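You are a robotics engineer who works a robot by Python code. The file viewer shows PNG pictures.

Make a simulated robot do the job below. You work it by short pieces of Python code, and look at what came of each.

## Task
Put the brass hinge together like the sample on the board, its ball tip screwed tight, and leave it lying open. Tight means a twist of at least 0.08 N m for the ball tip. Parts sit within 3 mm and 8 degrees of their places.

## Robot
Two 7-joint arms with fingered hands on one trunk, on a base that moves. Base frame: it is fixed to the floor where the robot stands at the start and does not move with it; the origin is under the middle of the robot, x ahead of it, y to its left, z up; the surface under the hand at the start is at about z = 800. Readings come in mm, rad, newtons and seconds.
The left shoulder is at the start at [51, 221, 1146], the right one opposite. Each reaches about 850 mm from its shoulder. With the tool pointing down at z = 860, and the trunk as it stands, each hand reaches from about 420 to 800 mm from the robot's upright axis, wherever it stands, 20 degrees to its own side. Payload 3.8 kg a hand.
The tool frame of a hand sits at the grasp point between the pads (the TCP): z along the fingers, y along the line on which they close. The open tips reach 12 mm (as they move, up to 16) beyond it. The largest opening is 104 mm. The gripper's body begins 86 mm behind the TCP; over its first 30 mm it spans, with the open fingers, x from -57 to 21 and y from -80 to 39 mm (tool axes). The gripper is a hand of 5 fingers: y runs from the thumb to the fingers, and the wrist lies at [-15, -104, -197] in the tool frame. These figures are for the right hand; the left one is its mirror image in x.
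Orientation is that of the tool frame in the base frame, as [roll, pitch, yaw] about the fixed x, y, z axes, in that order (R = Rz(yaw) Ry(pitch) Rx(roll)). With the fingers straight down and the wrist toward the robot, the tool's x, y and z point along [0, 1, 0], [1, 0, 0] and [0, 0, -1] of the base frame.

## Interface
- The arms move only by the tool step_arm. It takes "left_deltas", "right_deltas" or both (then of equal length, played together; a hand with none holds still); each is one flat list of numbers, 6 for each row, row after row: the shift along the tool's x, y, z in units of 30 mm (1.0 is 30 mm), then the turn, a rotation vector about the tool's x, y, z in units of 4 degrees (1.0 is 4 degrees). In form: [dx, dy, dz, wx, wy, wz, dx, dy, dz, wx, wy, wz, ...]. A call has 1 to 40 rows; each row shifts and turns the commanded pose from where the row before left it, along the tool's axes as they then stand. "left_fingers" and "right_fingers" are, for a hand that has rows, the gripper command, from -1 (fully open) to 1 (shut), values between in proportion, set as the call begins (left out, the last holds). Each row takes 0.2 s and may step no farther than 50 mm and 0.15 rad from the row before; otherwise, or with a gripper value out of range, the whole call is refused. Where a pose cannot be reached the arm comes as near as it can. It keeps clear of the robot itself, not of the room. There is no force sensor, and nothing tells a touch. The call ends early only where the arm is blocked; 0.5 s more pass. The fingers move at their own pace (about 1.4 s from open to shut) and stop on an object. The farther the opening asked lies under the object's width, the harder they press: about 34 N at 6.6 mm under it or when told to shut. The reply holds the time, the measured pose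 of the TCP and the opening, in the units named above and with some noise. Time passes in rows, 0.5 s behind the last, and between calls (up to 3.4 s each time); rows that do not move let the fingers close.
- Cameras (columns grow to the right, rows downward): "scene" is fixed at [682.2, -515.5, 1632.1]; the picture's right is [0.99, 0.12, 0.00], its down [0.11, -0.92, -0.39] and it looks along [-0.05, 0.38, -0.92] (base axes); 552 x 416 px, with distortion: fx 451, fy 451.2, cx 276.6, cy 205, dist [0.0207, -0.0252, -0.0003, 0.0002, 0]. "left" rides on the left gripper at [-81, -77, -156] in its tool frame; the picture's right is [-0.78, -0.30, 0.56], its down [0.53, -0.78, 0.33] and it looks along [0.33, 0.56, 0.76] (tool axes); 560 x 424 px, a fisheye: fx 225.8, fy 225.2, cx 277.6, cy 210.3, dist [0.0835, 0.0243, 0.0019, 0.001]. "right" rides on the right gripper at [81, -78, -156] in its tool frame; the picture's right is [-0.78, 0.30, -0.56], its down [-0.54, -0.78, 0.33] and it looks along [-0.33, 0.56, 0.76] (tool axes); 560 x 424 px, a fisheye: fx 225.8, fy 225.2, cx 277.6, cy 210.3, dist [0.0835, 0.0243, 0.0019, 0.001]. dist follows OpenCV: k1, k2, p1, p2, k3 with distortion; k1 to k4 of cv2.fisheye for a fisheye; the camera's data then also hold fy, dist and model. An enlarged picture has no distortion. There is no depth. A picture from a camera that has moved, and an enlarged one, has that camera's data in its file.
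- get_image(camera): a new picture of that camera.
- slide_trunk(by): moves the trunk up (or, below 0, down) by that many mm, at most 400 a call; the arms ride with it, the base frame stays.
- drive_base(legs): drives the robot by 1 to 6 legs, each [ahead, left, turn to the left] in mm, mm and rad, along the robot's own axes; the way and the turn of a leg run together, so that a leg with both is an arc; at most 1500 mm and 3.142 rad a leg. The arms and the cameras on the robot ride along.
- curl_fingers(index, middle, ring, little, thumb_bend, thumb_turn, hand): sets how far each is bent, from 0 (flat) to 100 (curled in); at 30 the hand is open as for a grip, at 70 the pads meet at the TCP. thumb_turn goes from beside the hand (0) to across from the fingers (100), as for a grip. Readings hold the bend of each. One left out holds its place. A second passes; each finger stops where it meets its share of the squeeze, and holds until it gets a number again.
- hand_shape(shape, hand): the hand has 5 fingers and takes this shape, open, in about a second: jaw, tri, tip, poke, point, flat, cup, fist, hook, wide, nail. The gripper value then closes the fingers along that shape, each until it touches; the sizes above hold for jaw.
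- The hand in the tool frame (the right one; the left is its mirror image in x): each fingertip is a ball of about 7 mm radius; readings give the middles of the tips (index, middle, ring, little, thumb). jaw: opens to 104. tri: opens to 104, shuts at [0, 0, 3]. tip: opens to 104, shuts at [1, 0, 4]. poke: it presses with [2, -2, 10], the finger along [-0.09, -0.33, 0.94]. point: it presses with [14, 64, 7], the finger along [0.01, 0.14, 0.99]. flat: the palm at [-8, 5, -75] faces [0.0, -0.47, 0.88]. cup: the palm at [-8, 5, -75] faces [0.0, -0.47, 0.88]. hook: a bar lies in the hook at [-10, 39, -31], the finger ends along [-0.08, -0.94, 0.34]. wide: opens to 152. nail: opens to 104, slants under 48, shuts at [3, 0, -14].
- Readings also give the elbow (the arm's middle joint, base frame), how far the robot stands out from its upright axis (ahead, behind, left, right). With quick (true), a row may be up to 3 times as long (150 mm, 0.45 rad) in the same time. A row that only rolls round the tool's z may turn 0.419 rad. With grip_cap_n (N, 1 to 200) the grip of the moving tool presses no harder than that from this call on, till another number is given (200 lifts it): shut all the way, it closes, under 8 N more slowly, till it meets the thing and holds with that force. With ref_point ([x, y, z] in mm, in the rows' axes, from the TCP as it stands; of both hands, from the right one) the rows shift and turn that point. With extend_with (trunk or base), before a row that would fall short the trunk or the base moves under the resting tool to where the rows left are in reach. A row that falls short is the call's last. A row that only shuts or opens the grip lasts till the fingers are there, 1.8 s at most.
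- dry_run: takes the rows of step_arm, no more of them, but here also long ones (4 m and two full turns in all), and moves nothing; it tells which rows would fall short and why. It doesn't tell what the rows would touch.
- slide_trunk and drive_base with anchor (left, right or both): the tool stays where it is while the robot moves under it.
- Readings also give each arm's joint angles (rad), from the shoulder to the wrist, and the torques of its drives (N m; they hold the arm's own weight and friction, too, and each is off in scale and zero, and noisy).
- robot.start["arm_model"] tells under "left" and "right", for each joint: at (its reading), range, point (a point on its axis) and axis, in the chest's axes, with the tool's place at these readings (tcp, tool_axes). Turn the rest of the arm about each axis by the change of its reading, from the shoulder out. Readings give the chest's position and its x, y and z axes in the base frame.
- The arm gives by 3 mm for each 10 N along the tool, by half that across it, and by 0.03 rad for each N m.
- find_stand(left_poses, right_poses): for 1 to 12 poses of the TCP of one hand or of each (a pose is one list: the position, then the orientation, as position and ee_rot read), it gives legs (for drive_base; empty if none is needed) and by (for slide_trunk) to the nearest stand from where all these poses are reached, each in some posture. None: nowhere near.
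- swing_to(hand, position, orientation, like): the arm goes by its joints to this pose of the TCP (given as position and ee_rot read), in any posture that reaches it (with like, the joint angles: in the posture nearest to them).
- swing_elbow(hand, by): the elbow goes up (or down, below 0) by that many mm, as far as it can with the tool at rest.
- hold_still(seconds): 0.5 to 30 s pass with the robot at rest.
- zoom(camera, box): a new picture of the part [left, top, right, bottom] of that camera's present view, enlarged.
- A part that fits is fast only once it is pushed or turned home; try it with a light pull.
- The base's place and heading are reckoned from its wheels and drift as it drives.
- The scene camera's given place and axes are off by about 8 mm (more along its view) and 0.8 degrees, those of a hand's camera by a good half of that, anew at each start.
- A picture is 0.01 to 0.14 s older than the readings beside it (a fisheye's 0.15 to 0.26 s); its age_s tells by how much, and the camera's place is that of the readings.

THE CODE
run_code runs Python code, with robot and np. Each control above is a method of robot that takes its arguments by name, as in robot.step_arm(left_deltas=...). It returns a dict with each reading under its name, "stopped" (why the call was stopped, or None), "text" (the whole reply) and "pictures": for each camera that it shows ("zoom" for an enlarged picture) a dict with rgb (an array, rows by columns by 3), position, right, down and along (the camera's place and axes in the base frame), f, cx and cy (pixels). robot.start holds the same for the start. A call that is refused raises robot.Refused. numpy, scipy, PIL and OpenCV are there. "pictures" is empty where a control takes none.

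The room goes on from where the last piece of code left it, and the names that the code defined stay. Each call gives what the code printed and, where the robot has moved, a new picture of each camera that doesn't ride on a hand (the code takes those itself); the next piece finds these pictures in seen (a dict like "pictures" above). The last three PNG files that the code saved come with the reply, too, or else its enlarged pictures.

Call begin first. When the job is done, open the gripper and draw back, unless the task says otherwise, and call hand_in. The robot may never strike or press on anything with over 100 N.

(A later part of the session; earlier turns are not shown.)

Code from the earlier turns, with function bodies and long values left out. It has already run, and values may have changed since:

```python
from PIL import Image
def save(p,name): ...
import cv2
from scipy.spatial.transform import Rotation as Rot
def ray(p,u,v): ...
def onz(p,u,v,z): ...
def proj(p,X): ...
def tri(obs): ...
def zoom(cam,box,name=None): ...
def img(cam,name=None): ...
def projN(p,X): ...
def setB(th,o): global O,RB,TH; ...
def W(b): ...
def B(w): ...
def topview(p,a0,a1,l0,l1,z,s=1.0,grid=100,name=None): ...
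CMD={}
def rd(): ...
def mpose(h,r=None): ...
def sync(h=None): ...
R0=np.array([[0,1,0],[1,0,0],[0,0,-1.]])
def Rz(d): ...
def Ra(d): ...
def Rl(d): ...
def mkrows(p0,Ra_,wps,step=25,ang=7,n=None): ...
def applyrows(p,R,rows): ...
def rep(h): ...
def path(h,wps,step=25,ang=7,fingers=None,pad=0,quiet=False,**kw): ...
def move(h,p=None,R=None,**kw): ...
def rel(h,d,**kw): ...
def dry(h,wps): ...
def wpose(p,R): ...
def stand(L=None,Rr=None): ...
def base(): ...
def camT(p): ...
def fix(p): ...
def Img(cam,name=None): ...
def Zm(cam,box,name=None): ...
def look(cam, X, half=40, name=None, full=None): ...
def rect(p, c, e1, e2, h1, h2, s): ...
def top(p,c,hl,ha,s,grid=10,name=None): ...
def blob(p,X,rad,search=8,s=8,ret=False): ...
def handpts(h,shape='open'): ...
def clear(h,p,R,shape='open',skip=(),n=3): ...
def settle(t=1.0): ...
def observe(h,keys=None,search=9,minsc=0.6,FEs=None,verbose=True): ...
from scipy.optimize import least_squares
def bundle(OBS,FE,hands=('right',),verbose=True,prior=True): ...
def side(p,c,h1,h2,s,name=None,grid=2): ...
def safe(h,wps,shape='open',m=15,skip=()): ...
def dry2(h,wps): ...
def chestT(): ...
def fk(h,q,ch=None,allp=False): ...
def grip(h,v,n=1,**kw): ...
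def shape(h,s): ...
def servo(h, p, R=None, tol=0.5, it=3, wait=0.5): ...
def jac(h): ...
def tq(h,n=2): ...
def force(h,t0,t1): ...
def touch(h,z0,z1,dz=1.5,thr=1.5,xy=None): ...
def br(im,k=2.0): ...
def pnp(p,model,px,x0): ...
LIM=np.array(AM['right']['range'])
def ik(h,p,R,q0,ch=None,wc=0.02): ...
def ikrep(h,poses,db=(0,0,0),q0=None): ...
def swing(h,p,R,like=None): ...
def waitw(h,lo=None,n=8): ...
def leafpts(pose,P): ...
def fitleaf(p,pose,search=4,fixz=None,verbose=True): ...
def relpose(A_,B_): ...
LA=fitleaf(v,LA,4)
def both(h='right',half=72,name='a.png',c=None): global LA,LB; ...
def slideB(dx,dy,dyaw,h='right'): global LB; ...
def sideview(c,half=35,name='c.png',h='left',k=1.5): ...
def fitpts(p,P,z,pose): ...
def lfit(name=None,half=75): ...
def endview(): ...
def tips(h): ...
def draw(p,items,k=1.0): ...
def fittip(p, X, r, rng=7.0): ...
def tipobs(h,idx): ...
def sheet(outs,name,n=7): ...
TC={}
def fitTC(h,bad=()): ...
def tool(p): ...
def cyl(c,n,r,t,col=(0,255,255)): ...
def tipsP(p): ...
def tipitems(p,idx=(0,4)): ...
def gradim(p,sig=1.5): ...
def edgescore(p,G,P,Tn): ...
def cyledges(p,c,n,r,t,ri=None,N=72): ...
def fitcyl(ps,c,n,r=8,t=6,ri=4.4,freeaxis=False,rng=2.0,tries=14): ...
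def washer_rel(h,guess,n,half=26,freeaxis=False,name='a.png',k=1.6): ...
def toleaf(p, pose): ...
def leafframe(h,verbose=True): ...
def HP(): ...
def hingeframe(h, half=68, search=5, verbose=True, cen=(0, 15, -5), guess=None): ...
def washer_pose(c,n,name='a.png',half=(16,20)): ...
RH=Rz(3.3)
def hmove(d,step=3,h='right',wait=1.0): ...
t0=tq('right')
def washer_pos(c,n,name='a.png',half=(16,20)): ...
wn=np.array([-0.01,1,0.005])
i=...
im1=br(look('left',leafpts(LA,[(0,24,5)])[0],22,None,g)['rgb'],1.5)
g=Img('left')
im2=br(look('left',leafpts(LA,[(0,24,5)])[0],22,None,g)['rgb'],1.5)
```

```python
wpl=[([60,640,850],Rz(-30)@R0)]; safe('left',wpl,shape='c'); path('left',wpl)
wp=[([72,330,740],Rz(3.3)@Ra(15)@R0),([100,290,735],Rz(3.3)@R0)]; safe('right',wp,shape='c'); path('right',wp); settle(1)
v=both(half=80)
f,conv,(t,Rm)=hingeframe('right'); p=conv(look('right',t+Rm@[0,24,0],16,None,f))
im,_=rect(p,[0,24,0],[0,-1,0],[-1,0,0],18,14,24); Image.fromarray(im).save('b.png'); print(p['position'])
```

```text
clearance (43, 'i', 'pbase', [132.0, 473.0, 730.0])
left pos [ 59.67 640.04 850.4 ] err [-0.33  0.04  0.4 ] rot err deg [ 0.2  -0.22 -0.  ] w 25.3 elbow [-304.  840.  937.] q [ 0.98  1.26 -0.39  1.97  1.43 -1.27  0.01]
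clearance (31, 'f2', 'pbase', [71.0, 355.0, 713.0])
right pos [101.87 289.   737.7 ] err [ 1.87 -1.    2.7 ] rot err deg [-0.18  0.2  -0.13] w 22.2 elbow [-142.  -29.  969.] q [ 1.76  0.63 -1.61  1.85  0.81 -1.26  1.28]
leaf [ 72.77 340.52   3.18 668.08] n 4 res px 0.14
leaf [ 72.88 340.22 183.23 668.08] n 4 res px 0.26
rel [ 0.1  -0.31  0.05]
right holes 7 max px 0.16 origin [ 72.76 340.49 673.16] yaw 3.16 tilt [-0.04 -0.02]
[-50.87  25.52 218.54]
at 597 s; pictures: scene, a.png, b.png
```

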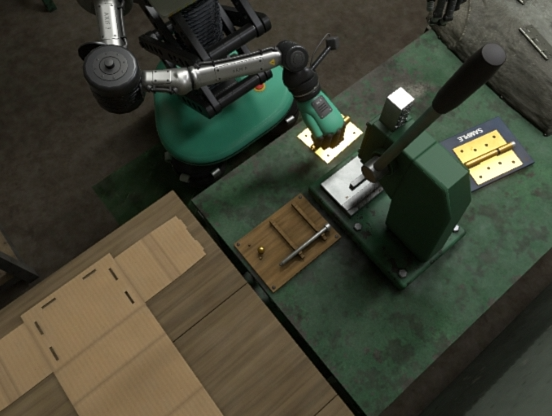

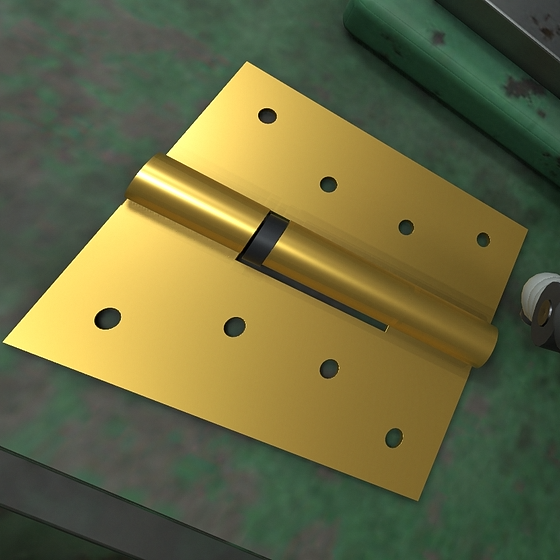

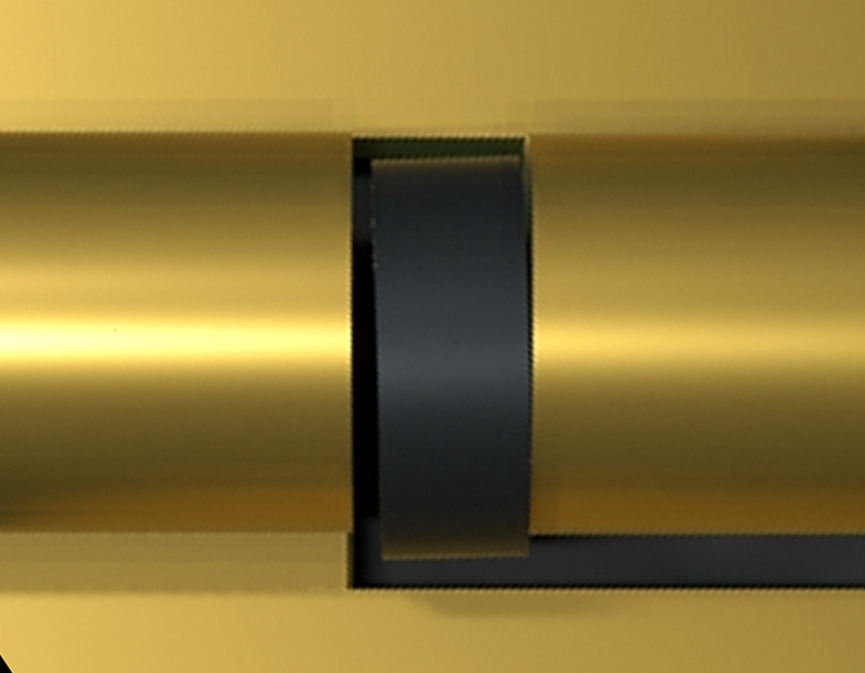

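```python
shape('right','tri'); grip('right',0.5); waitw('right')
wp=[([110,130,770],R0),([240,95,750],R0)]; safe('right',wp,shape='c')
if dry2('right',wp+[([253,113,690],R0)]):
    path('right',wp); settle(1)
f=Img('right'); P1=look('right',[253,105,688],85,'a.png',f); top(P1,[253,105,688],85,20,7,10,'b.png'); print(tool(f)[0]-CMD['right'][0])
```

```text
tri None w 95.6 [31.0, 35.0, 95.0, 96.0, 33.0, 97.0] [[7.7, 56.9, 3.4], [-8.5, 53.1, 4.3], [-25.0, -7.0, -56.0], [-36.2, -8.8, -62.3], [0.0, -58.9, 1.3]]
grip 0.5 w 25.6 bend [60.0, 60.0, 95.0, 96.0, 60.0, 100.0] tips [[9.0, 20.4, 3.9], [-9.6, 19.9, 4.0], [-25.0, -7.0, -56.0], [-36.0, -7.9, -62.1], [0.6, -21.3, 3.0]]
width 25.5 [[9.0, 20.4, 3.9], [-9.6, 19.9, 4.0], [-25.0, -7.2, -55.3], [-35.9, -7.8, -61.0], [0.6, -21.3, 3.0]]
clearance (36, 'i', 'pbase', [101.0, 281.0, 737.0])
16 rows: every row is in reach
right pos [241.95  95.99 756.2 ] err [1.95 0.99 6.2 ] rot err deg [-0.    0.03  0.42] w 25.5 elbow [-160.  -59.  979.] q [ 1.8   0.76 -1.55  1.29  1.14 -0.95  0.65]
[0.48 2.17 4.89]
at 605 s; pictures: scene, a.png, b.png
```

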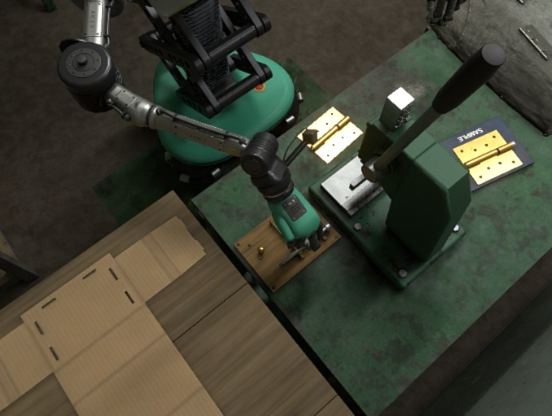

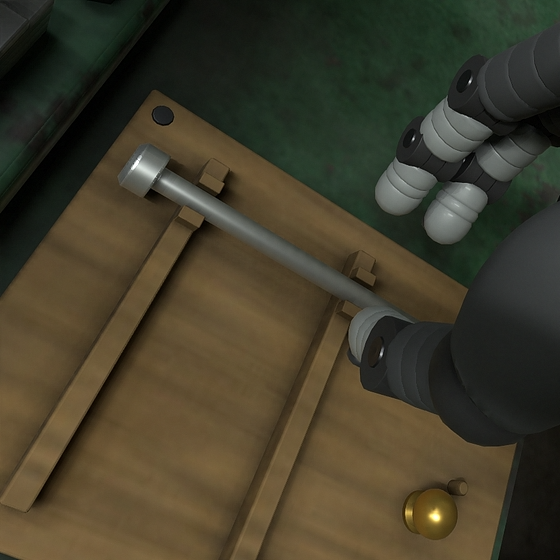

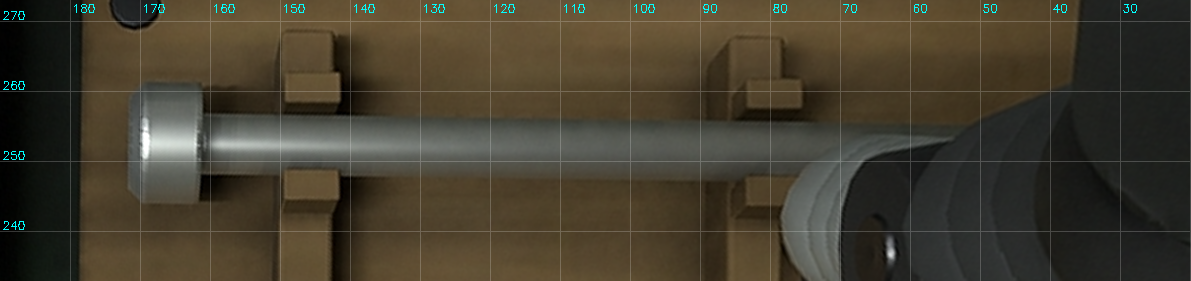

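```python
Rq=Rz(-0.7)@R0
move('right',[251,113,708],Rq,step=12); settle(1.5); rep('right'); print(rd()['trunk travel left (down, up)'])
f=Img('right'); P2=look('right',[252,135,690],50,None,f); print(tool(f)[0]-CMD['right'][0])
c_,n_,sc=fitcyl([P2],[252.6,166,688],[0.012,1,0],r=8,t=9,ri=None); print(c_,sc)
Image.fromarray(draw(P2,cyl(c_,n_,8,9)+tipitems(P2,(0,1,4)),1.3)).save('a.png'); top(P2,[252,135,688],50,20,10,5,'b.png'); print(tipsP(P2)[[0,1,4]])
observe('right',keys=['sA','sB','sD'])
```

```text
right pos [251.42 113.85 711.5 ] err [0.42 0.85 3.5 ] rot err deg [-0.05  0.21 -0.02] w 25.5 elbow [-148.  -35.  960.] q [ 1.73  0.67 -1.56  1.19  1.08 -0.9   0.7 ]
right pos [251.41 113.71 711.3 ] err [0.41 0.71 3.3 ] rot err deg [-0.06  0.09 -0.02] w 25.5 elbow [-148.  -35.  960.] q [ 1.73  0.67 -1.56  1.19  1.08 -0.89  0.7 ]
[-102.0, 355.0]
[0.72 1.35 5.06]
[254.04 164.3  686.08] 0.7422459089158111
[[272.22 123.1  709.11]
 [271.49 104.5  709.02]
 [230.42 115.2  710.11]]
[('sA', [-2.7, -2.5], 0.96), ('sB', [-3.5, -3.0], 0.92)]
at 607 s; pictures: scene, a.png, b.png
```

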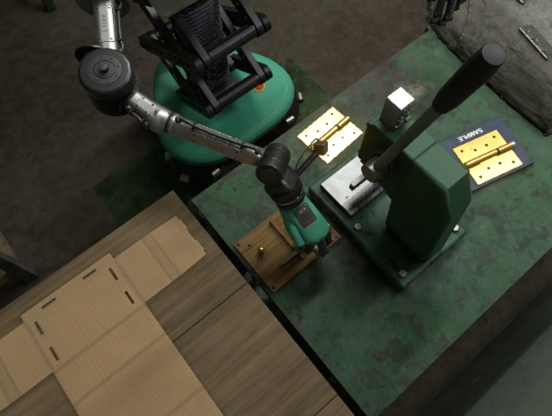

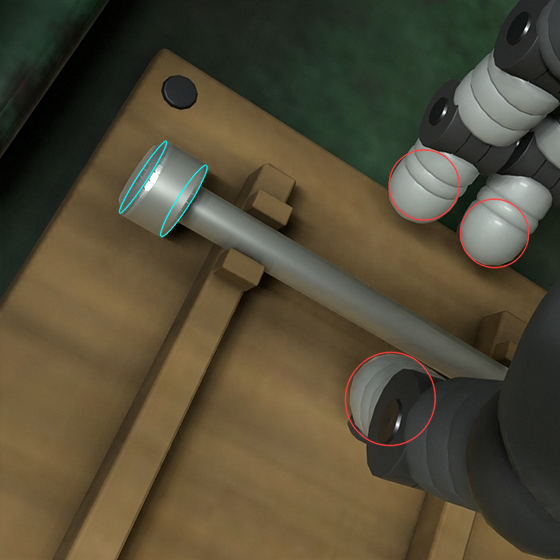

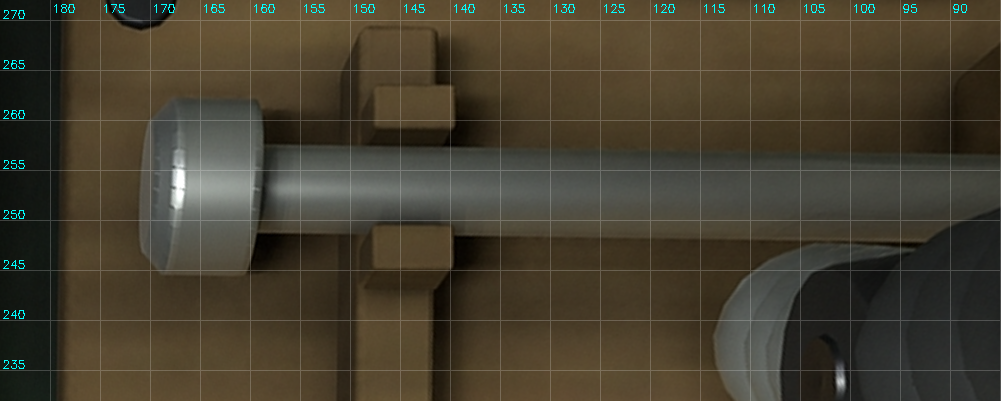

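```python
move('right',[252.3,114,696],step=4,quiet=True); t0=tq('right')
move('right',[252.3,114,689.5],step=2,quiet=True); print(force('right',t0,tq('right')))
f=Img('right'); p=look('right',[252,125,690],40,None,f); print(tipsP(p)[[0,1,4]]); im1=draw(p,tipitems(p,(0,1,4)),1.3)
grip('right',1,grip_cap_n=12); waitw('right'); print(force('right',t0,tq('right')))
f=Img('right'); p=look('right',[252,125,690],40,None,f); im2=draw(p,tipitems(p,(0,1,4)),1.3)
Image.fromarray(np.hstack([im1,im2])).save('a.png')
```

```text
[ 0.29 -0.15 -0.29]
[[273.35 123.33 690.24]
 [272.67 104.73 690.13]
 [231.57 115.33 691.27]]
grip 1 w 1.7 bend [67.0, 69.0, 98.0, 99.0, 68.0, 100.0] tips [[9.0, 8.2, 4.5], [-9.0, 7.8, 4.1], [-25.2, -7.0, -60.5], [-36.5, -7.8, -66.8], [0.2, -9.7, 2.1]]
width 2.1 [[9.0, 8.2, 4.5], [-9.0, 7.8, 4.1], [-24.6, -5.5, -64.6], [-36.9, -5.2, -69.8], [0.2, -9.7, 2.1]]
[ 1.7   0.15 -0.98]
at 615 s; pictures: scene, a.png
```

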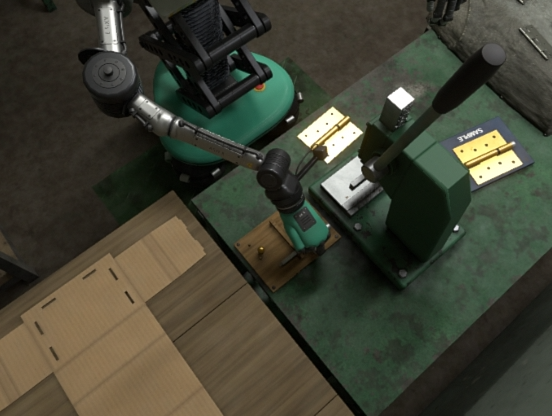

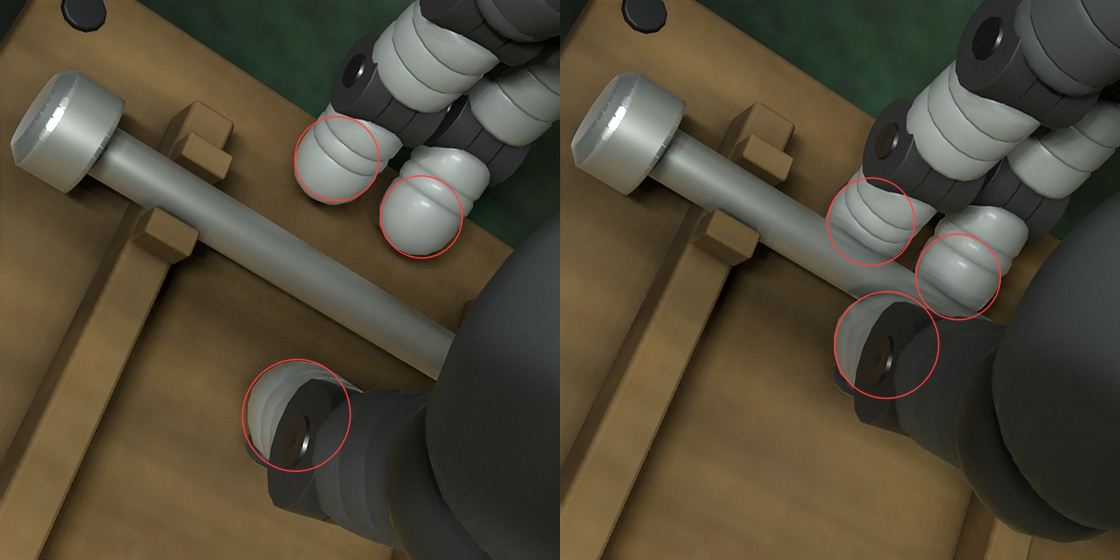

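```python
rel('right',[0,0,22],step=4); settle(0.5); print(rd()['right_width'],rd()['right_fingertips'])
f=Img('right'); p=look('right',[252,125,712],50,None,f); Image.fromarray(draw(p,tipitems(p,(0,1,4)),1.3)).save('a.png')
Zm('scene',[270,205,350,285],'c.png');
```

```text
right pos [252.57 114.81 715.1 ] err [0.27 0.81 3.6 ] rot err deg [-0.06  0.15 -0.02] w 2.0 elbow [-145.  -38.  963.] q [ 1.74  0.67 -1.58  1.19  1.09 -0.89  0.7 ]
2.0 [[9.8, 6.3, 4.3], [-9.0, 7.8, 4.1], [-24.6, -5.5, -64.6], [-36.9, -5.2, -69.8], [-0.6, -10.0, 2.9]]
at 618 s; pictures: scene, a.png, c.png
```

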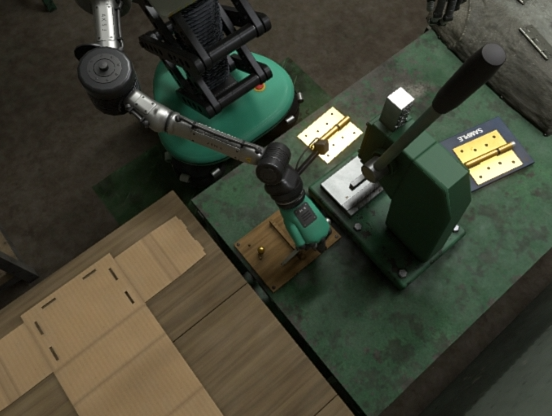

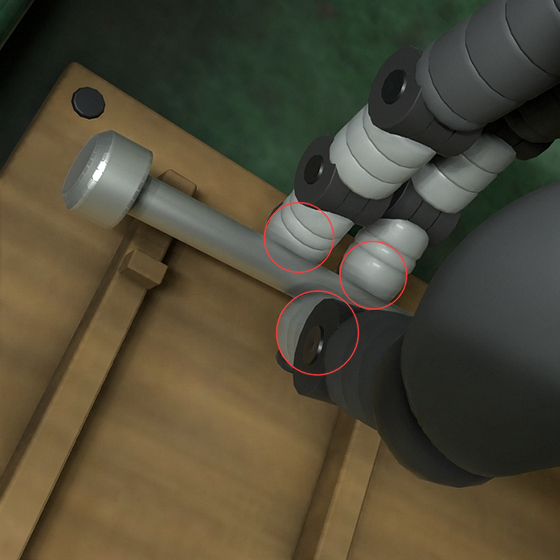

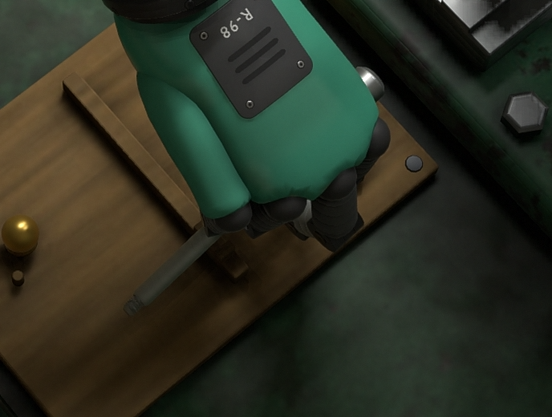

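```python
shape('left','fist')
RV=Rl(-48)@Rz(-90)@R0
Rpin=Rz(3.2)@R0
pa=leafpts(LA,[(0,63.5+8+90,0)])[0]; print(pa)
wpl=[([-10,660,800],Rl(-20)@Rz(-60)@R0),([-45,600,715],RV)]; safe('left',wpl,shape='c',m=10)
wp=[([150,115,750],R0),([70,200,750],Rpin),([pa[0],pa[1],745],Rpin),([pa[0],pa[1],696],Rpin)]
safe('right',wp,shape='c',m=10)
for q,r,nm in handpts('left','c'):
    X=wpl[-1][0]+RV@q; dmin=min((np.linalg.norm(X-(wp[-1][0]+Rpin@q2))-r-r2,n2) for q2,r2,n2 in handpts('right','c')); print(nm,X.round(0),round(dmin[0]),dmin[1])
dry2('left',wpl); dry2('right',wp+[([pa[0],pa[1],672],Rpin),(leafpts(LA,[(0,85,0)])[0],Rpin)])
```

```text
fist None w 0.2 [99.0, 97.0, 98.0, 95.0, 88.0, 65.0] [[-5.3, -5.9, -56.3], [9.8, -7.9, -53.1], [24.4, -10.3, -59.8], [36.5, -10.6, -59.8], [-21.0, 21.3, -19.3]]
[ 63.81 501.78 673.08]
clearance (54, 'i', 'bench', [-45.0, 600.0, 715.0])
clearance (17, 'i', 'bench', [64.0, 502.0, 696.0])
cam [-215.  678.  759.] 179 cam
wrist [-181.  704.  858.] 128 cam
palm0 [-146.  675.  827.] 90 cam
palm1 [-122.  650.  787.] 82 cam
palm2 [-98. 640. 806.] 53 cam
kn1 [-106.  585.  767.] 70 cam
kn2 [-83. 588. 800.] 31 cam
f1 [-82. 555. 741.] 78 th
f2 [-56. 558. 785.] 36 cam
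th [-78. 655. 745.] 99 cam
i [-47. 585. 709.] 85 th
t [-43. 615. 713.] 107 th
13 rows: every row is in reach
30 rows: every row is in reach
at 619 s; pictures: scene
```

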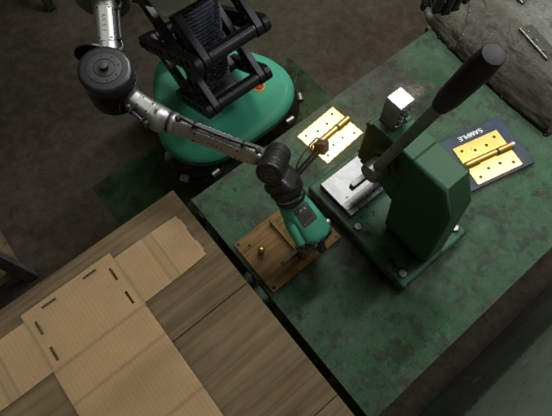

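```python
wpl=[([-30,660,800],Rl(-20)@Rz(-60)@R0),([-65,600,695],RV)]
if dry2('left',wpl): path('left',wpl)
path('right',wp,step=18); settle(1.5); rep('right'); print(rd()['right_width'])
g=Img('left','b.png'); pl=look('left',[66,450,685],70,None,g); Image.fromarray(br(pl['rgb'],1.3)).save('a.png')
Zs=Zm('scene',[325,80,385,140],'c.png')
```

```text
13 rows: every row is in reach
left pos [-64.35 600.76 695.5 ] err [0.65 0.76 0.5 ] rot err deg [ 0.29 -0.13 -0.07] w 0.2 elbow [-438.  852. 1015.] q [ 1.5   1.84 -1.87  2.39  2.29 -0.11 -2.33]
right pos [ 63.63 500.07 698.5 ] err [-0.18 -1.71  2.5 ] rot err deg [-0.16 -0.22  0.15] w 1.7 elbow [-111.  160.  929.] q [ 1.65 -0.03 -1.62  1.41  0.68 -1.4   1.47]
right pos [ 63.99 500.27 698.5 ] err [ 0.18 -1.5   2.5 ] rot err deg [-0.15 -0.33  0.15] w 2.1 elbow [-111.  160.  929.] q [ 1.65 -0.03 -1.62  1.41  0.68 -1.4   1.48]
2.1
at 631 s; pictures: scene, b.png, a.png, c.png
```

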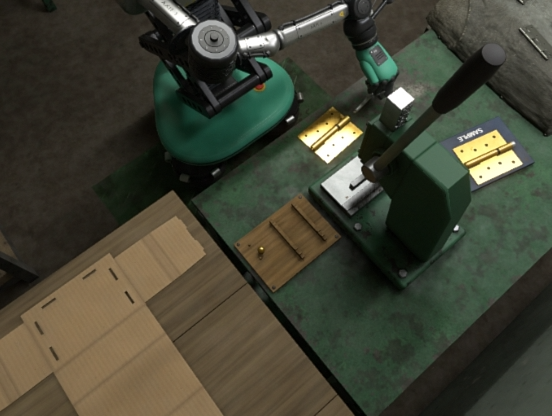

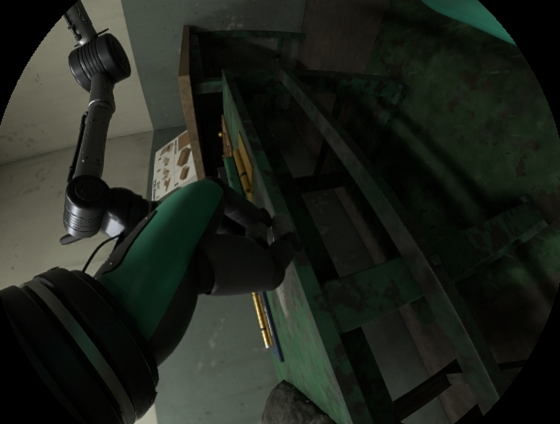

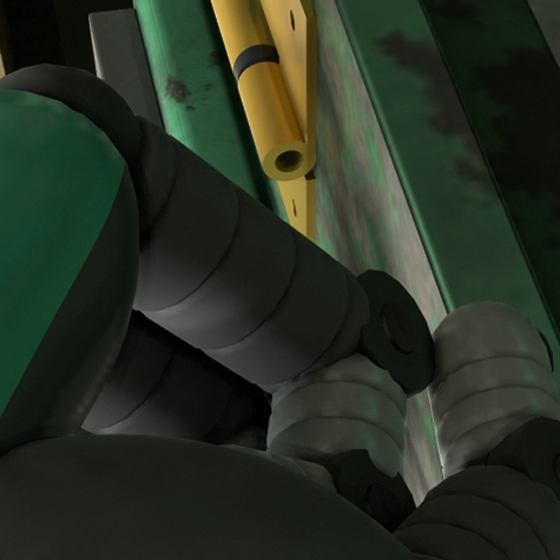

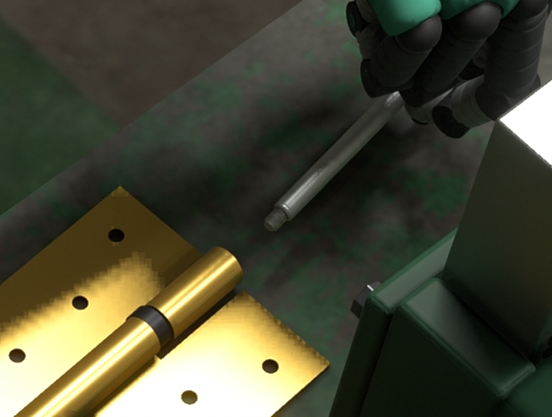

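```python
cam=CMD['left'][0]+RV@TC['left'][0]; RV2=Rz(28)@RV; cam2=cam+[10,-45,30]; pl2=cam2-RV2@TC['left'][0]; print(cam2,pl2)
wpl=[(pl2,RV2)]; safe('left',wpl,shape='c',m=10)
print(min((np.linalg.norm(pl2+RV2@q-(CMD['right'][0]+[0,0,-24]+Rpin@q2))-r-r2,nm,n2) for q,r,nm in handpts('left','c') for q2,r2,n2 in handpts('right','c')))
if dry2('left',wpl): path('left',wpl)
settle(1); g=Img('left','b.png'); pl=look('left',[66,470,685],85,None,g)
def sideL(p,name='a.png',y0=115,hy=85,hz=25,s=8,k=1.5,conv=None):
    Rm=Rz(LA[2]); im,_=rect(p,leafpts(LA,[(0,y0,8)])[0],Rm@[0,-1,0],[0,0,-1],hy,hz,s); Image.fromarray(br(im,k)).save(name)
sideL(pl,y0=130,hy=95,s=7)
```

```text
[-226.25  624.92  768.63] [-42.22 643.58 725.  ]
clearance (54, 'i', 'bench', [-50.0, 629.0, 715.0])
(np.float64(-0.7045826421192132), 'f2', 'cam')
5 rows: left hand would fall short: row 5 (row 5: joint 4 at its end (1 is at the shoulder); short by 4.0 mm and 0.035 rad; the last pose is in reach with the trunk moved by 50.0 mm; with extend_with the robot looks for a place from which the rows are in reach)
at 632 s; pictures: scene, b.png, a.png
```

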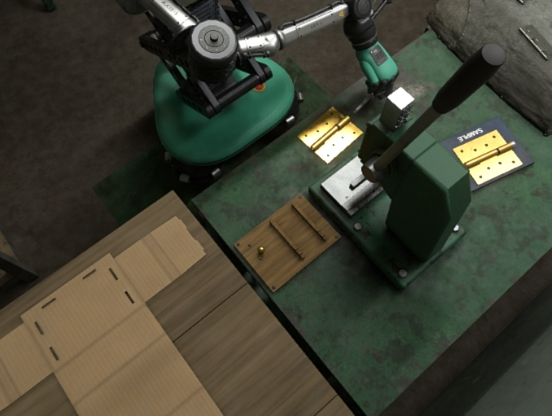

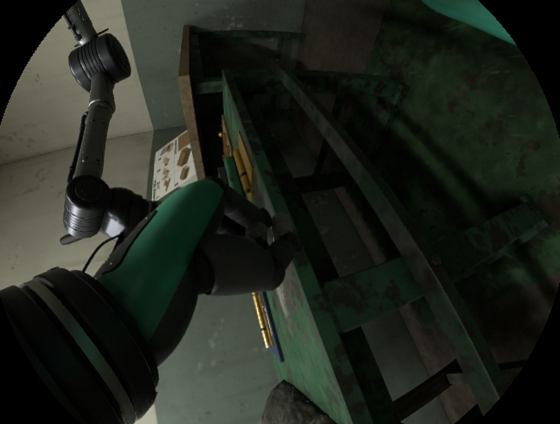

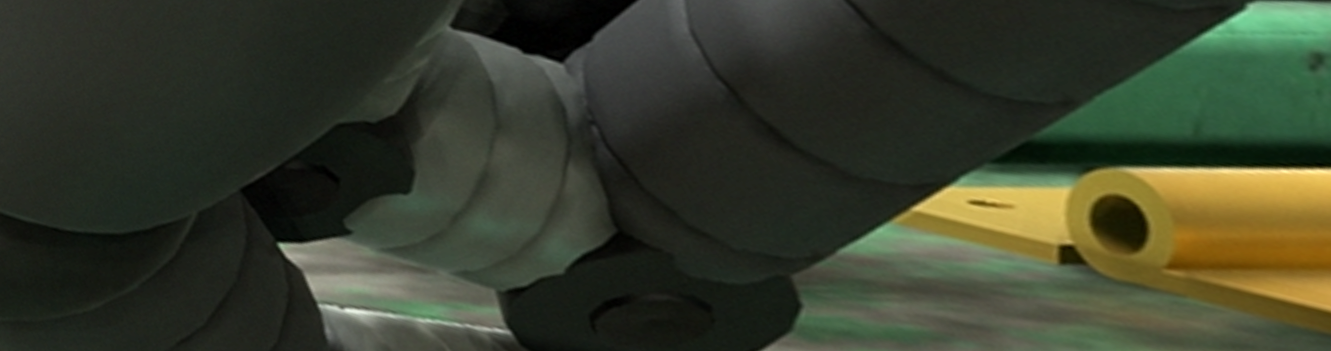

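```python
def armspheres(h,p,R,elbow,shape='c'):
    S=[(np.array(p)+R@q,r) for q,r,n in handpts(h,shape)]; w=S[1][0]; c=S[0][0]
    for s in (0.2,0.4,0.6,0.8): S.append((w+(elbow-w)*s,42))
    S.append((elbow,60)); S.append(((w+c)/2+R@[0,5,15],18)); return S
def segclear(a,b,S):
    d=b-a; L=d@d; return min(np.linalg.norm(c-(a+d*np.clip((c-a)@d/L,0,1)))-r for c,r in S)
def campose(h,p,R):
    t,Rm=TC[h]; Rc=R@Rm; return dict(position=p+R@t,right=Rc[:,0],down=Rc[:,1],along=Rc[:,2],f=225.8,fy=225.2,cx=277.6,cy=210.3,dist=[0.0835,0.0243,0.0019,0.001],model='fisheye')
def findview(h,targets,others,score,lo,hi,N=4000,yaw=(-130,20),lean=60,top=6,seed=0,mclr=25):
    rs=np.random.RandomState(seed); cand=[]
    for i in range(N):
        p=rs.uniform(lo,hi); ang=(rs.uniform(*yaw),rs.uniform(-lean,15),rs.uniform(-45,45)); R=Rl(ang[1])@Ra(ang[2])@Rz(ang[0])@R0
        c=campose(h,p,R); uv=projN(c,np.array(targets))
        if h=='right': uv[:,0]=555-uv[:,0]
        if not all(20<u<540 and 15<v<409 and np.hypot(u-277,v-210)<260 and (u>325 or v<160) for u,v in uv): continue
        if clear(h,p,R,'c',n=1)[0][0]<20: continue
        if min(segclear(c['position'],np.array(X),[s for s in S if np.linalg.norm(s[0]-X)>30]) for X in targets for S in others)<3: continue
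        own=[(p+R@q,r) for q,r,n in handpts(h,'c')]
        if min(np.linalg.norm(a-b)-r-r2 for a,r in own for S in others for b,r2 in S)<mclr: continue
        cand.append((score(c['position']),p,R,ang,c['position']))
    cand.sort(key=lambda x:x[0]); out=[]; print(len(cand),'candidates')
    for sc,p,R,ang,cp in cand[:40]:
        q,e,er,el=ik(h,p,R,np.array(rd()[h+'_joint angles']))
        mg=np.minimum(q-LIM[:,0],LIM[:,1]-q).min()
        if e>0.5 or mg<0.12: continue
        own=armspheres(h,p,R,el)
        cl=min(np.linalg.norm(a-b)-r-r2 for a,r in own for S in others for b,r2 in S)
        if cl<mclr: continue
        print(round(sc),p.round(0),np.round(ang),'cam',cp.round(0),'mg',mg.round(2),'clr',round(cl),'q',q); out.append((p,R,q))
        if len(out)>=top: break
    return out
el=B(rd()['right_elbow']); pr_=CMD['right'][0]
others=[armspheres('right',pr_,Rpin,el),armspheres('right',pr_+[0,0,-22],Rpin,el),armspheres('right',pr_+[4,-75,-22],Rpin,el+[0,-50,0])]
X0=leafpts(LA,[(0,66,0)])[0]
def score(c):
    d=c-X0; D=np.linalg.norm(d); elv=np.degrees(np.arcsin(d[2]/D)); az=np.degrees(np.arctan2(d[1],-d[0]))
    return D+2.5*max(0,elv-20)+6*max(0,8-elv)+1.0*abs(az-20)
cands=findview('left',[X0,X0+[0,0,20],X0+[-3,45,0],X0+[-3,45,20]],others,score,[-150,300,640],[150,720,800],N=30000)
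```

```text
617 candidates
263 [-77. 554. 668.] [ 11. -26.  29.] cam [-165.  397.  727.] mg 0.15 clr 44 q [ 0.38  0.83 -1.09  2.37  2.29  1.79 -1.91]
269 [-52. 505. 665.] [ 14. -42.  28.] cam [-150.  346.  702.] mg 0.37 clr 29 q [ 0.24  0.54 -1.02  2.11  1.84  1.64 -1.76]
277 [-119.  496.  641.] [16. 13. 37.] cam [-148.  322.  714.] mg 0.13 clr 56 q [ 0.02 -0.04 -0.66  2.17  2.03  1.75 -2.87]
283 [-48. 603. 662.] [  4. -48.  16.] cam [-185.  476.  699.] mg 0.25 clr 67 q [ 0.55  1.2  -1.37  2.26  2.07  1.54 -1.26]
285 [-48. 531. 655.] [ 13. -47.  29.] cam [-146.  371.  680.] mg 0.33 clr 29 q [ 0.28  0.63 -1.07  2.06  1.83  1.68 -1.63]
296 [-62. 508. 647.] [-15. -27.  28.] cam [-190.  380.  704.] mg 0.17 clr 26 q [ 0.78  0.89 -1.43  2.34  2.58  1.68 -2.08]
at 632 s; pictures: none, as the robot has not moved
```

```python
shape('left','tip')
RV3=Rl(-62)@Rz(-88)@R0; pl3=np.array([-62,605,712.]); c=campose('left',pl3,RV3); print(c['position'],projN(c,np.array([X0,X0+[-3,45,20],X0+[-6,140,20]])))
print(min((np.linalg.norm(pl3+RV3@q-b)-r-r2,nm) for q,r,nm in handpts('left') for S in others for b,r2 in S))
wpl=[(pl3,RV3)]; safe('left',wpl,m=10)
if dry2('left',wpl): path('left',wpl,step=10,ang=4)
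settle(1); g=Img('left','b.png'); pl=look('left',[66,460,685],75,None,g); sideL(pl,y0=130,hy=95,s=7)
```

```text
tip None w 93.1 [34.0, 93.0, 97.0, 98.0, 35.0, 98.0] [[-2.1, 53.1, 4.7], [9.0, -4.2, -46.6], [24.8, -9.1, -57.6], [36.3, -9.6, -64.9], [-2.7, -56.6, 1.9]]
[-239.84  672.01  710.8 ] [[279.26 177.53]
 [275.02 198.91]
 [292.16 248.28]]
(np.float64(44.923957889086765), 'f2')
clearance (62, 'i', 'bench', [-64.0, 602.0, 701.0])
3 rows: every row is in reach
left pos [-62.07 605.31 711.7 ] err [-0.07  0.31 -0.3 ] rot err deg [ 0.12 -0.17  0.14] w 95.1 elbow [-512.  823.  943.] q [ 2.18  2.12 -2.52  2.39  2.38 -0.22 -2.77]
at 636 s; pictures: scene, b.png, a.png
```

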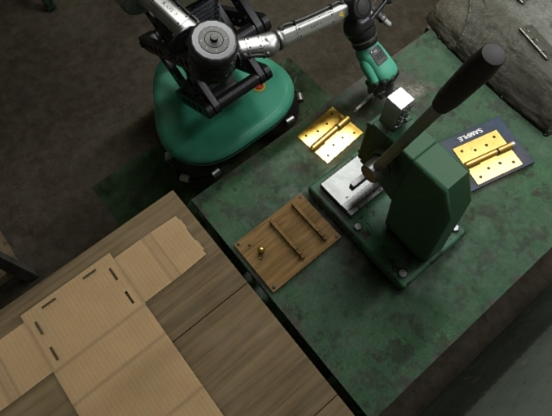

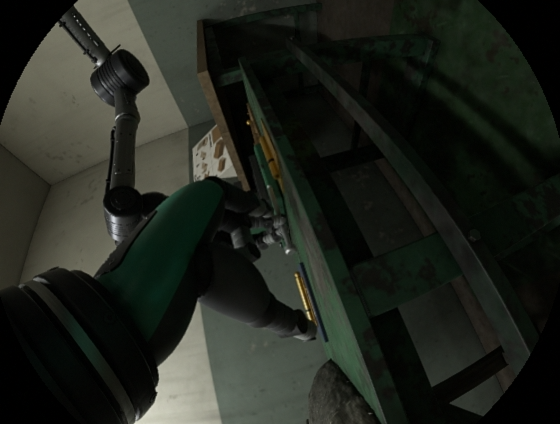

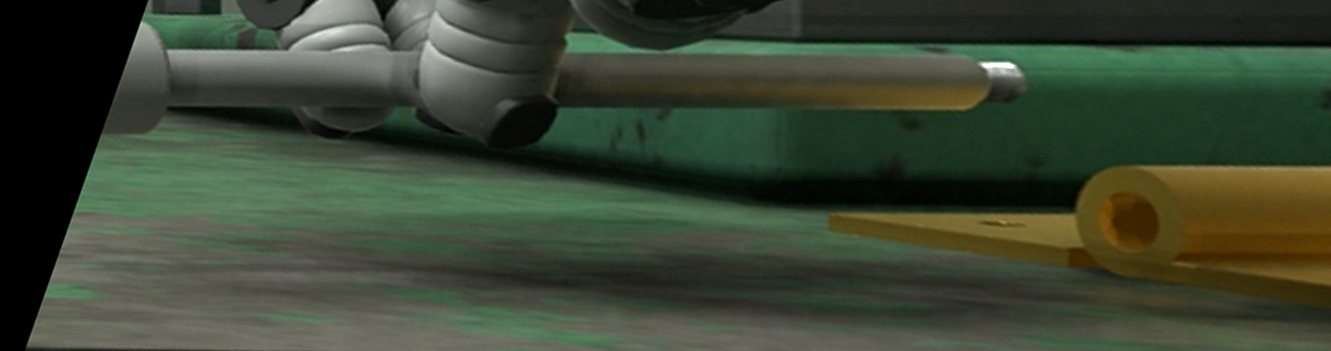

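```python
def sceneframe(box=(296,100,372,168),guess=None,verbose=True,search=9):
    v=Zm('scene',box); g=np.array(guess if guess is not None else LA,float)+SOFF; px=[];md=[]
    for q in HP():
        X=leafpts(g,[q])[0]; uv=proj(v,X)
        if not(8<uv[0]<544 and 8<uv[1]<408): continue
        b=blob(v,X,2.9,search)
        if b is None or b[1]<0.62 or abs(b[2]/2.9-1)>0.2: continue
        px.append(proj(v,b[0])); md.append(q)
    px=np.array(px); md=np.array(md); o=np.array([g[0],g[1],g[3]+5])
    def T(x): return o+x[:3],Rot.from_rotvec([x[3],x[4],0]).as_matrix()@Rz(g[2]+x[5])
    def res(x):
        t,Rm=T(x); return np.r_[(projN(v,md@Rm.T+t)-px).ravel()/0.2,x[:3]/10,x[3:5]/0.01,x[5]/3]
    s=least_squares(res,np.zeros(6),loss='soft_l1',f_scale=2); t,Rm=T(s.x)
    if verbose: print('scene holes',len(px),'max px',(np.abs(s.fun[:2*len(px)]).max()*0.2).round(2),'origin',t,'yaw',round(g[2]+s.x[5],2),'tilt',np.degrees(s.x[3:5]))
    def conv(p):
        q=dict(p); q.update(position=Rm.T@(p['position']-t),right=Rm.T@p['right'],down=Rm.T@p['down'],along=Rm.T@p['along']); return q
    return v,conv,(t,Rm)
v=Zm('scene',(296,100,372,168)); top(v,[75,345,668],100,80,4,20,'b.png');
```

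```text
at 638 s; pictures: b.png
```

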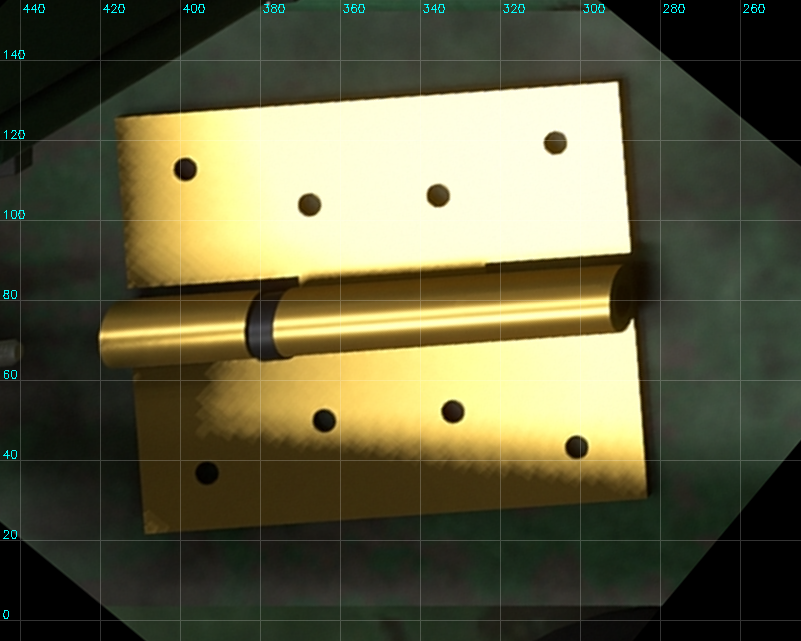

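```python
SOFF=np.array([5,8.5,0.8,0])
def gridim(p,c,e1,e2,h1,h2,s,k=1.3,lines=(0,),vl=()):
    im,_=rect(p,c,e1,e2,h1,h2,s); im=np.ascontiguousarray(br(im,k)); ov=im.copy()
    for x in lines: y=int(round((h2+x)*s)); cv2.line(ov,(0,y),(im.shape[1],y),(0,255,255),1)
    for x in vl: x_=int(round((h1+x)*s)); cv2.line(ov,(x_,0),(x_,im.shape[0]),(0,255,255),1)
    return cv2.addWeighted(im,0.55,ov,0.45,0)
hmove([0,0,-17],step=3); t0=tq('right')
v,convS,(tS,RS)=sceneframe(); ps=convS(Zm('scene',[325,80,385,140])); print(ps['position'])
a=gridim(ps,[0,100,2.9],[0,-1,0],[-1,0,0],70,12,10,1.6,lines=(-4.3,0,4.3),vl=(36.5,))
g=Img('left'); pl=look('left',[66,450,678],62,None,g)
gL=leafpts(LA,[(0,45.5,0)])[0]; axd=Rz(LA[2])@[0,1,0]
pk_=look('left',gL+axd*15,22,None,g)
c_,n_,sc=fitcyl([pk_],gL+[0,-2,-1.5],axd,r=8,t=36,ri=4.4,rng=3); print('A1 by left',c_,sc,'rel',c_-gL)
b=gridim(pl,c_+axd*54.5,-axd,[0,0,-1],70,14,10,1.5,lines=(-8,-4,0,4,8),vl=(36.5,))
Image.fromarray(np.vstack([a,b])).save('a.png'); Image.fromarray(draw(pk_,cyl(c_,n_,8,36),1.4)).save('b.png')
```

```text
scene holes 8 max px 0.11 origin [ 74.56 354.31 664.27] yaw 4.0 tilt [ 0.1  -0.43]
[ 352.2  -508.27  965.84]
A1 by left [ 72.53 384.54 674.24] 1.0693319941345059 rel [ 2.29 -1.41  1.16]
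at 645 s; pictures: scene, a.png, b.png
```

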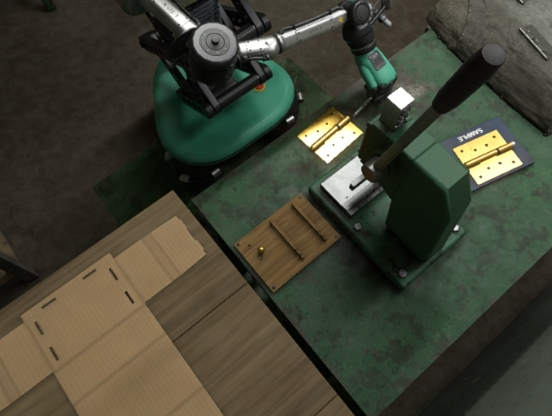

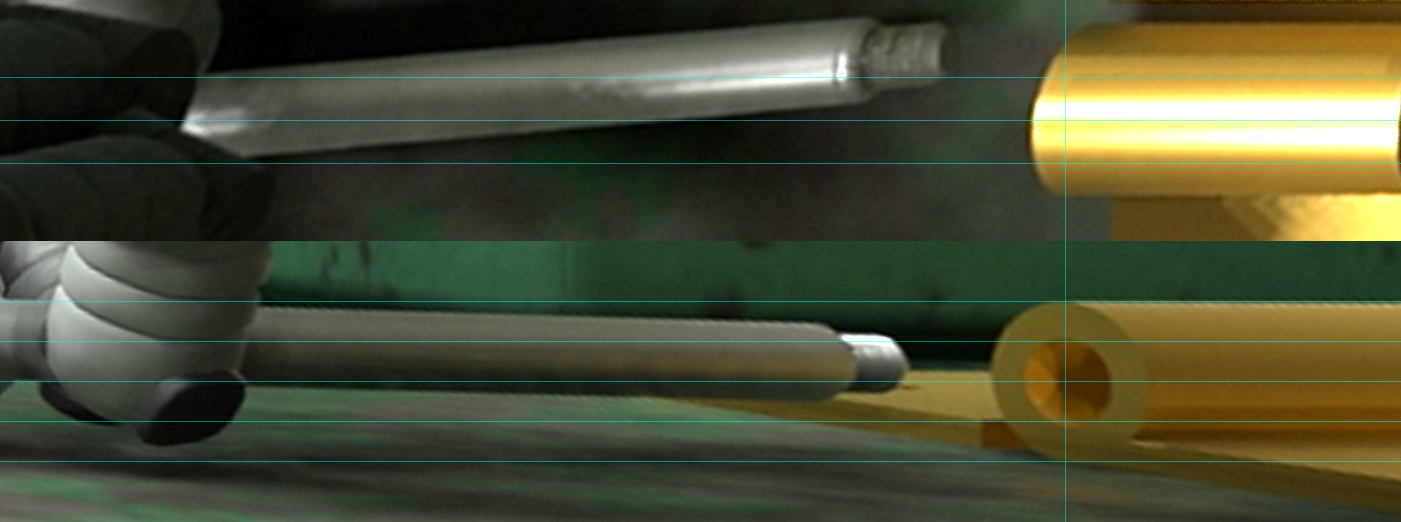

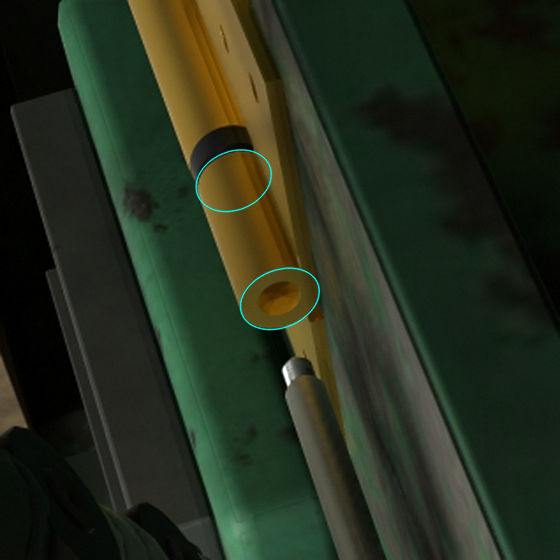

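```python
def pinviews(zp=2.5,name='a.png',y0=100):
    ps=convS(Zm('scene',[328,84,384,134]))
    a=gridim(ps,[0,y0,zp],[0,-1,0],[-1,0,0],70,12,10,1.6,lines=(-4.25,0,4.25),vl=(y0-63.5,))
    g=Img('left'); pl=look('left',cA1+axd*(y0-45.5),58,None,g)
    b=gridim(pl,cA1+axd*(y0-45.5),-axd,[0,0,-1],70,14,10,1.5,lines=(-8,-4,0,4,8),vl=(y0-63.5,))
    Image.fromarray(np.vstack([a,b])).save(name)
cA1=c_.copy()
move('right',CMD['right'][0]+RH@[0.8,0,0],Rz(-5.1)@CMD['right'][1],ang=1.5,quiet=True); settle(1); rep('right'); print(rd()['right_fingertips'])
pinviews()
g=Img('left'); Image.fromarray(br(look('left',cA1+axd*25,20,None,g)['rgb'],1.4)).save('b.png')
```

```text
right pos [ 65.06 500.61 682.2 ] err [ 0.45 -1.22  3.2 ] rot err deg [-0.11  0.04  0.15] w 2.8 elbow [-112.  171.  921.] q [ 1.61 -0.07 -1.62  1.35  0.65 -1.43  1.54]
[[9.0, 7.2, 4.0], [-9.0, 7.7, 3.8], [-24.6, -5.5, -64.6], [-36.9, -5.2, -69.8], [-0.2, -9.5, 2.2]]
at 650 s; pictures: scene, a.png, b.png
```

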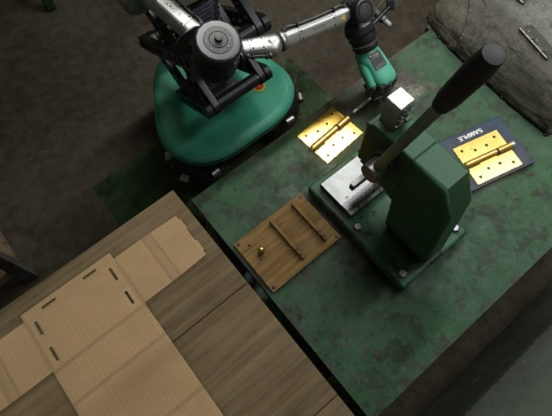

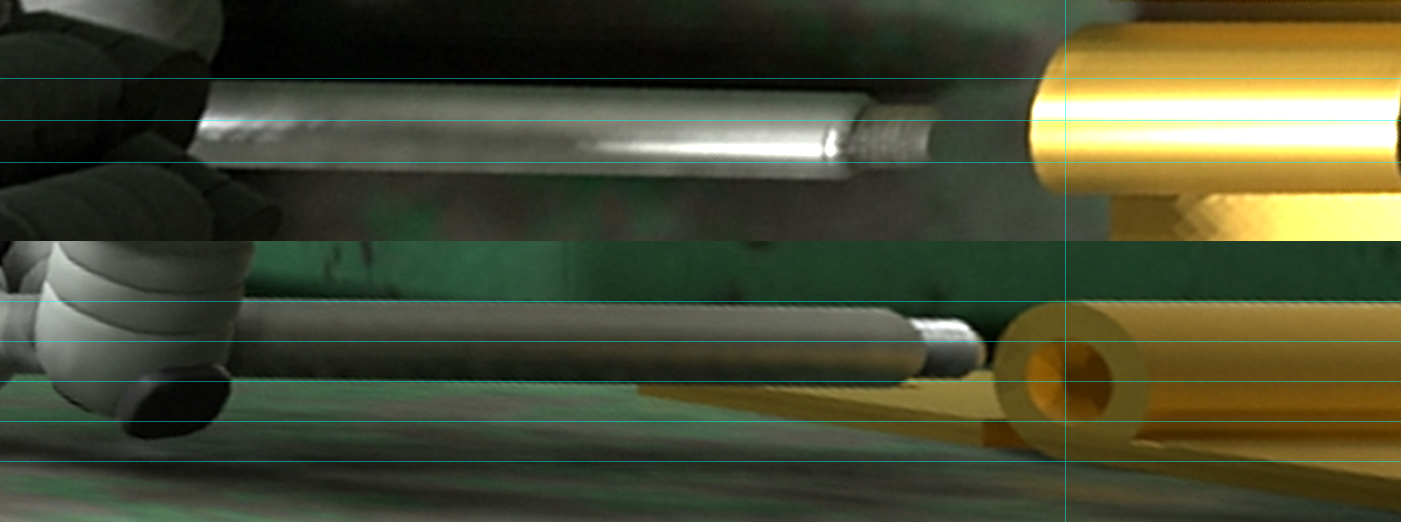

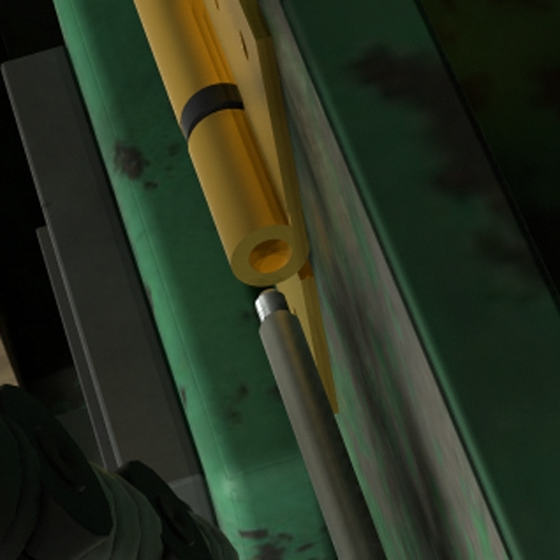

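```python
move('right',CMD['right'][0],Rz(1.25)@CMD['right'][1],quiet=True); hmove([0,-10,-1.5],step=3,wait=0.5); t0=tq('right'); hmove([0,0,-1.8],step=1); print(force('right',t0,tq('right')))
pinviews(0.3)
g=Img('left'); Image.fromarray(br(look('left',cA1+axd*25,20,None,g)['rgb'],1.4)).save('b.png')
```

```text
[0.26 0.12 1.6 ]
at 660 s; pictures: scene, a.png, b.png
```

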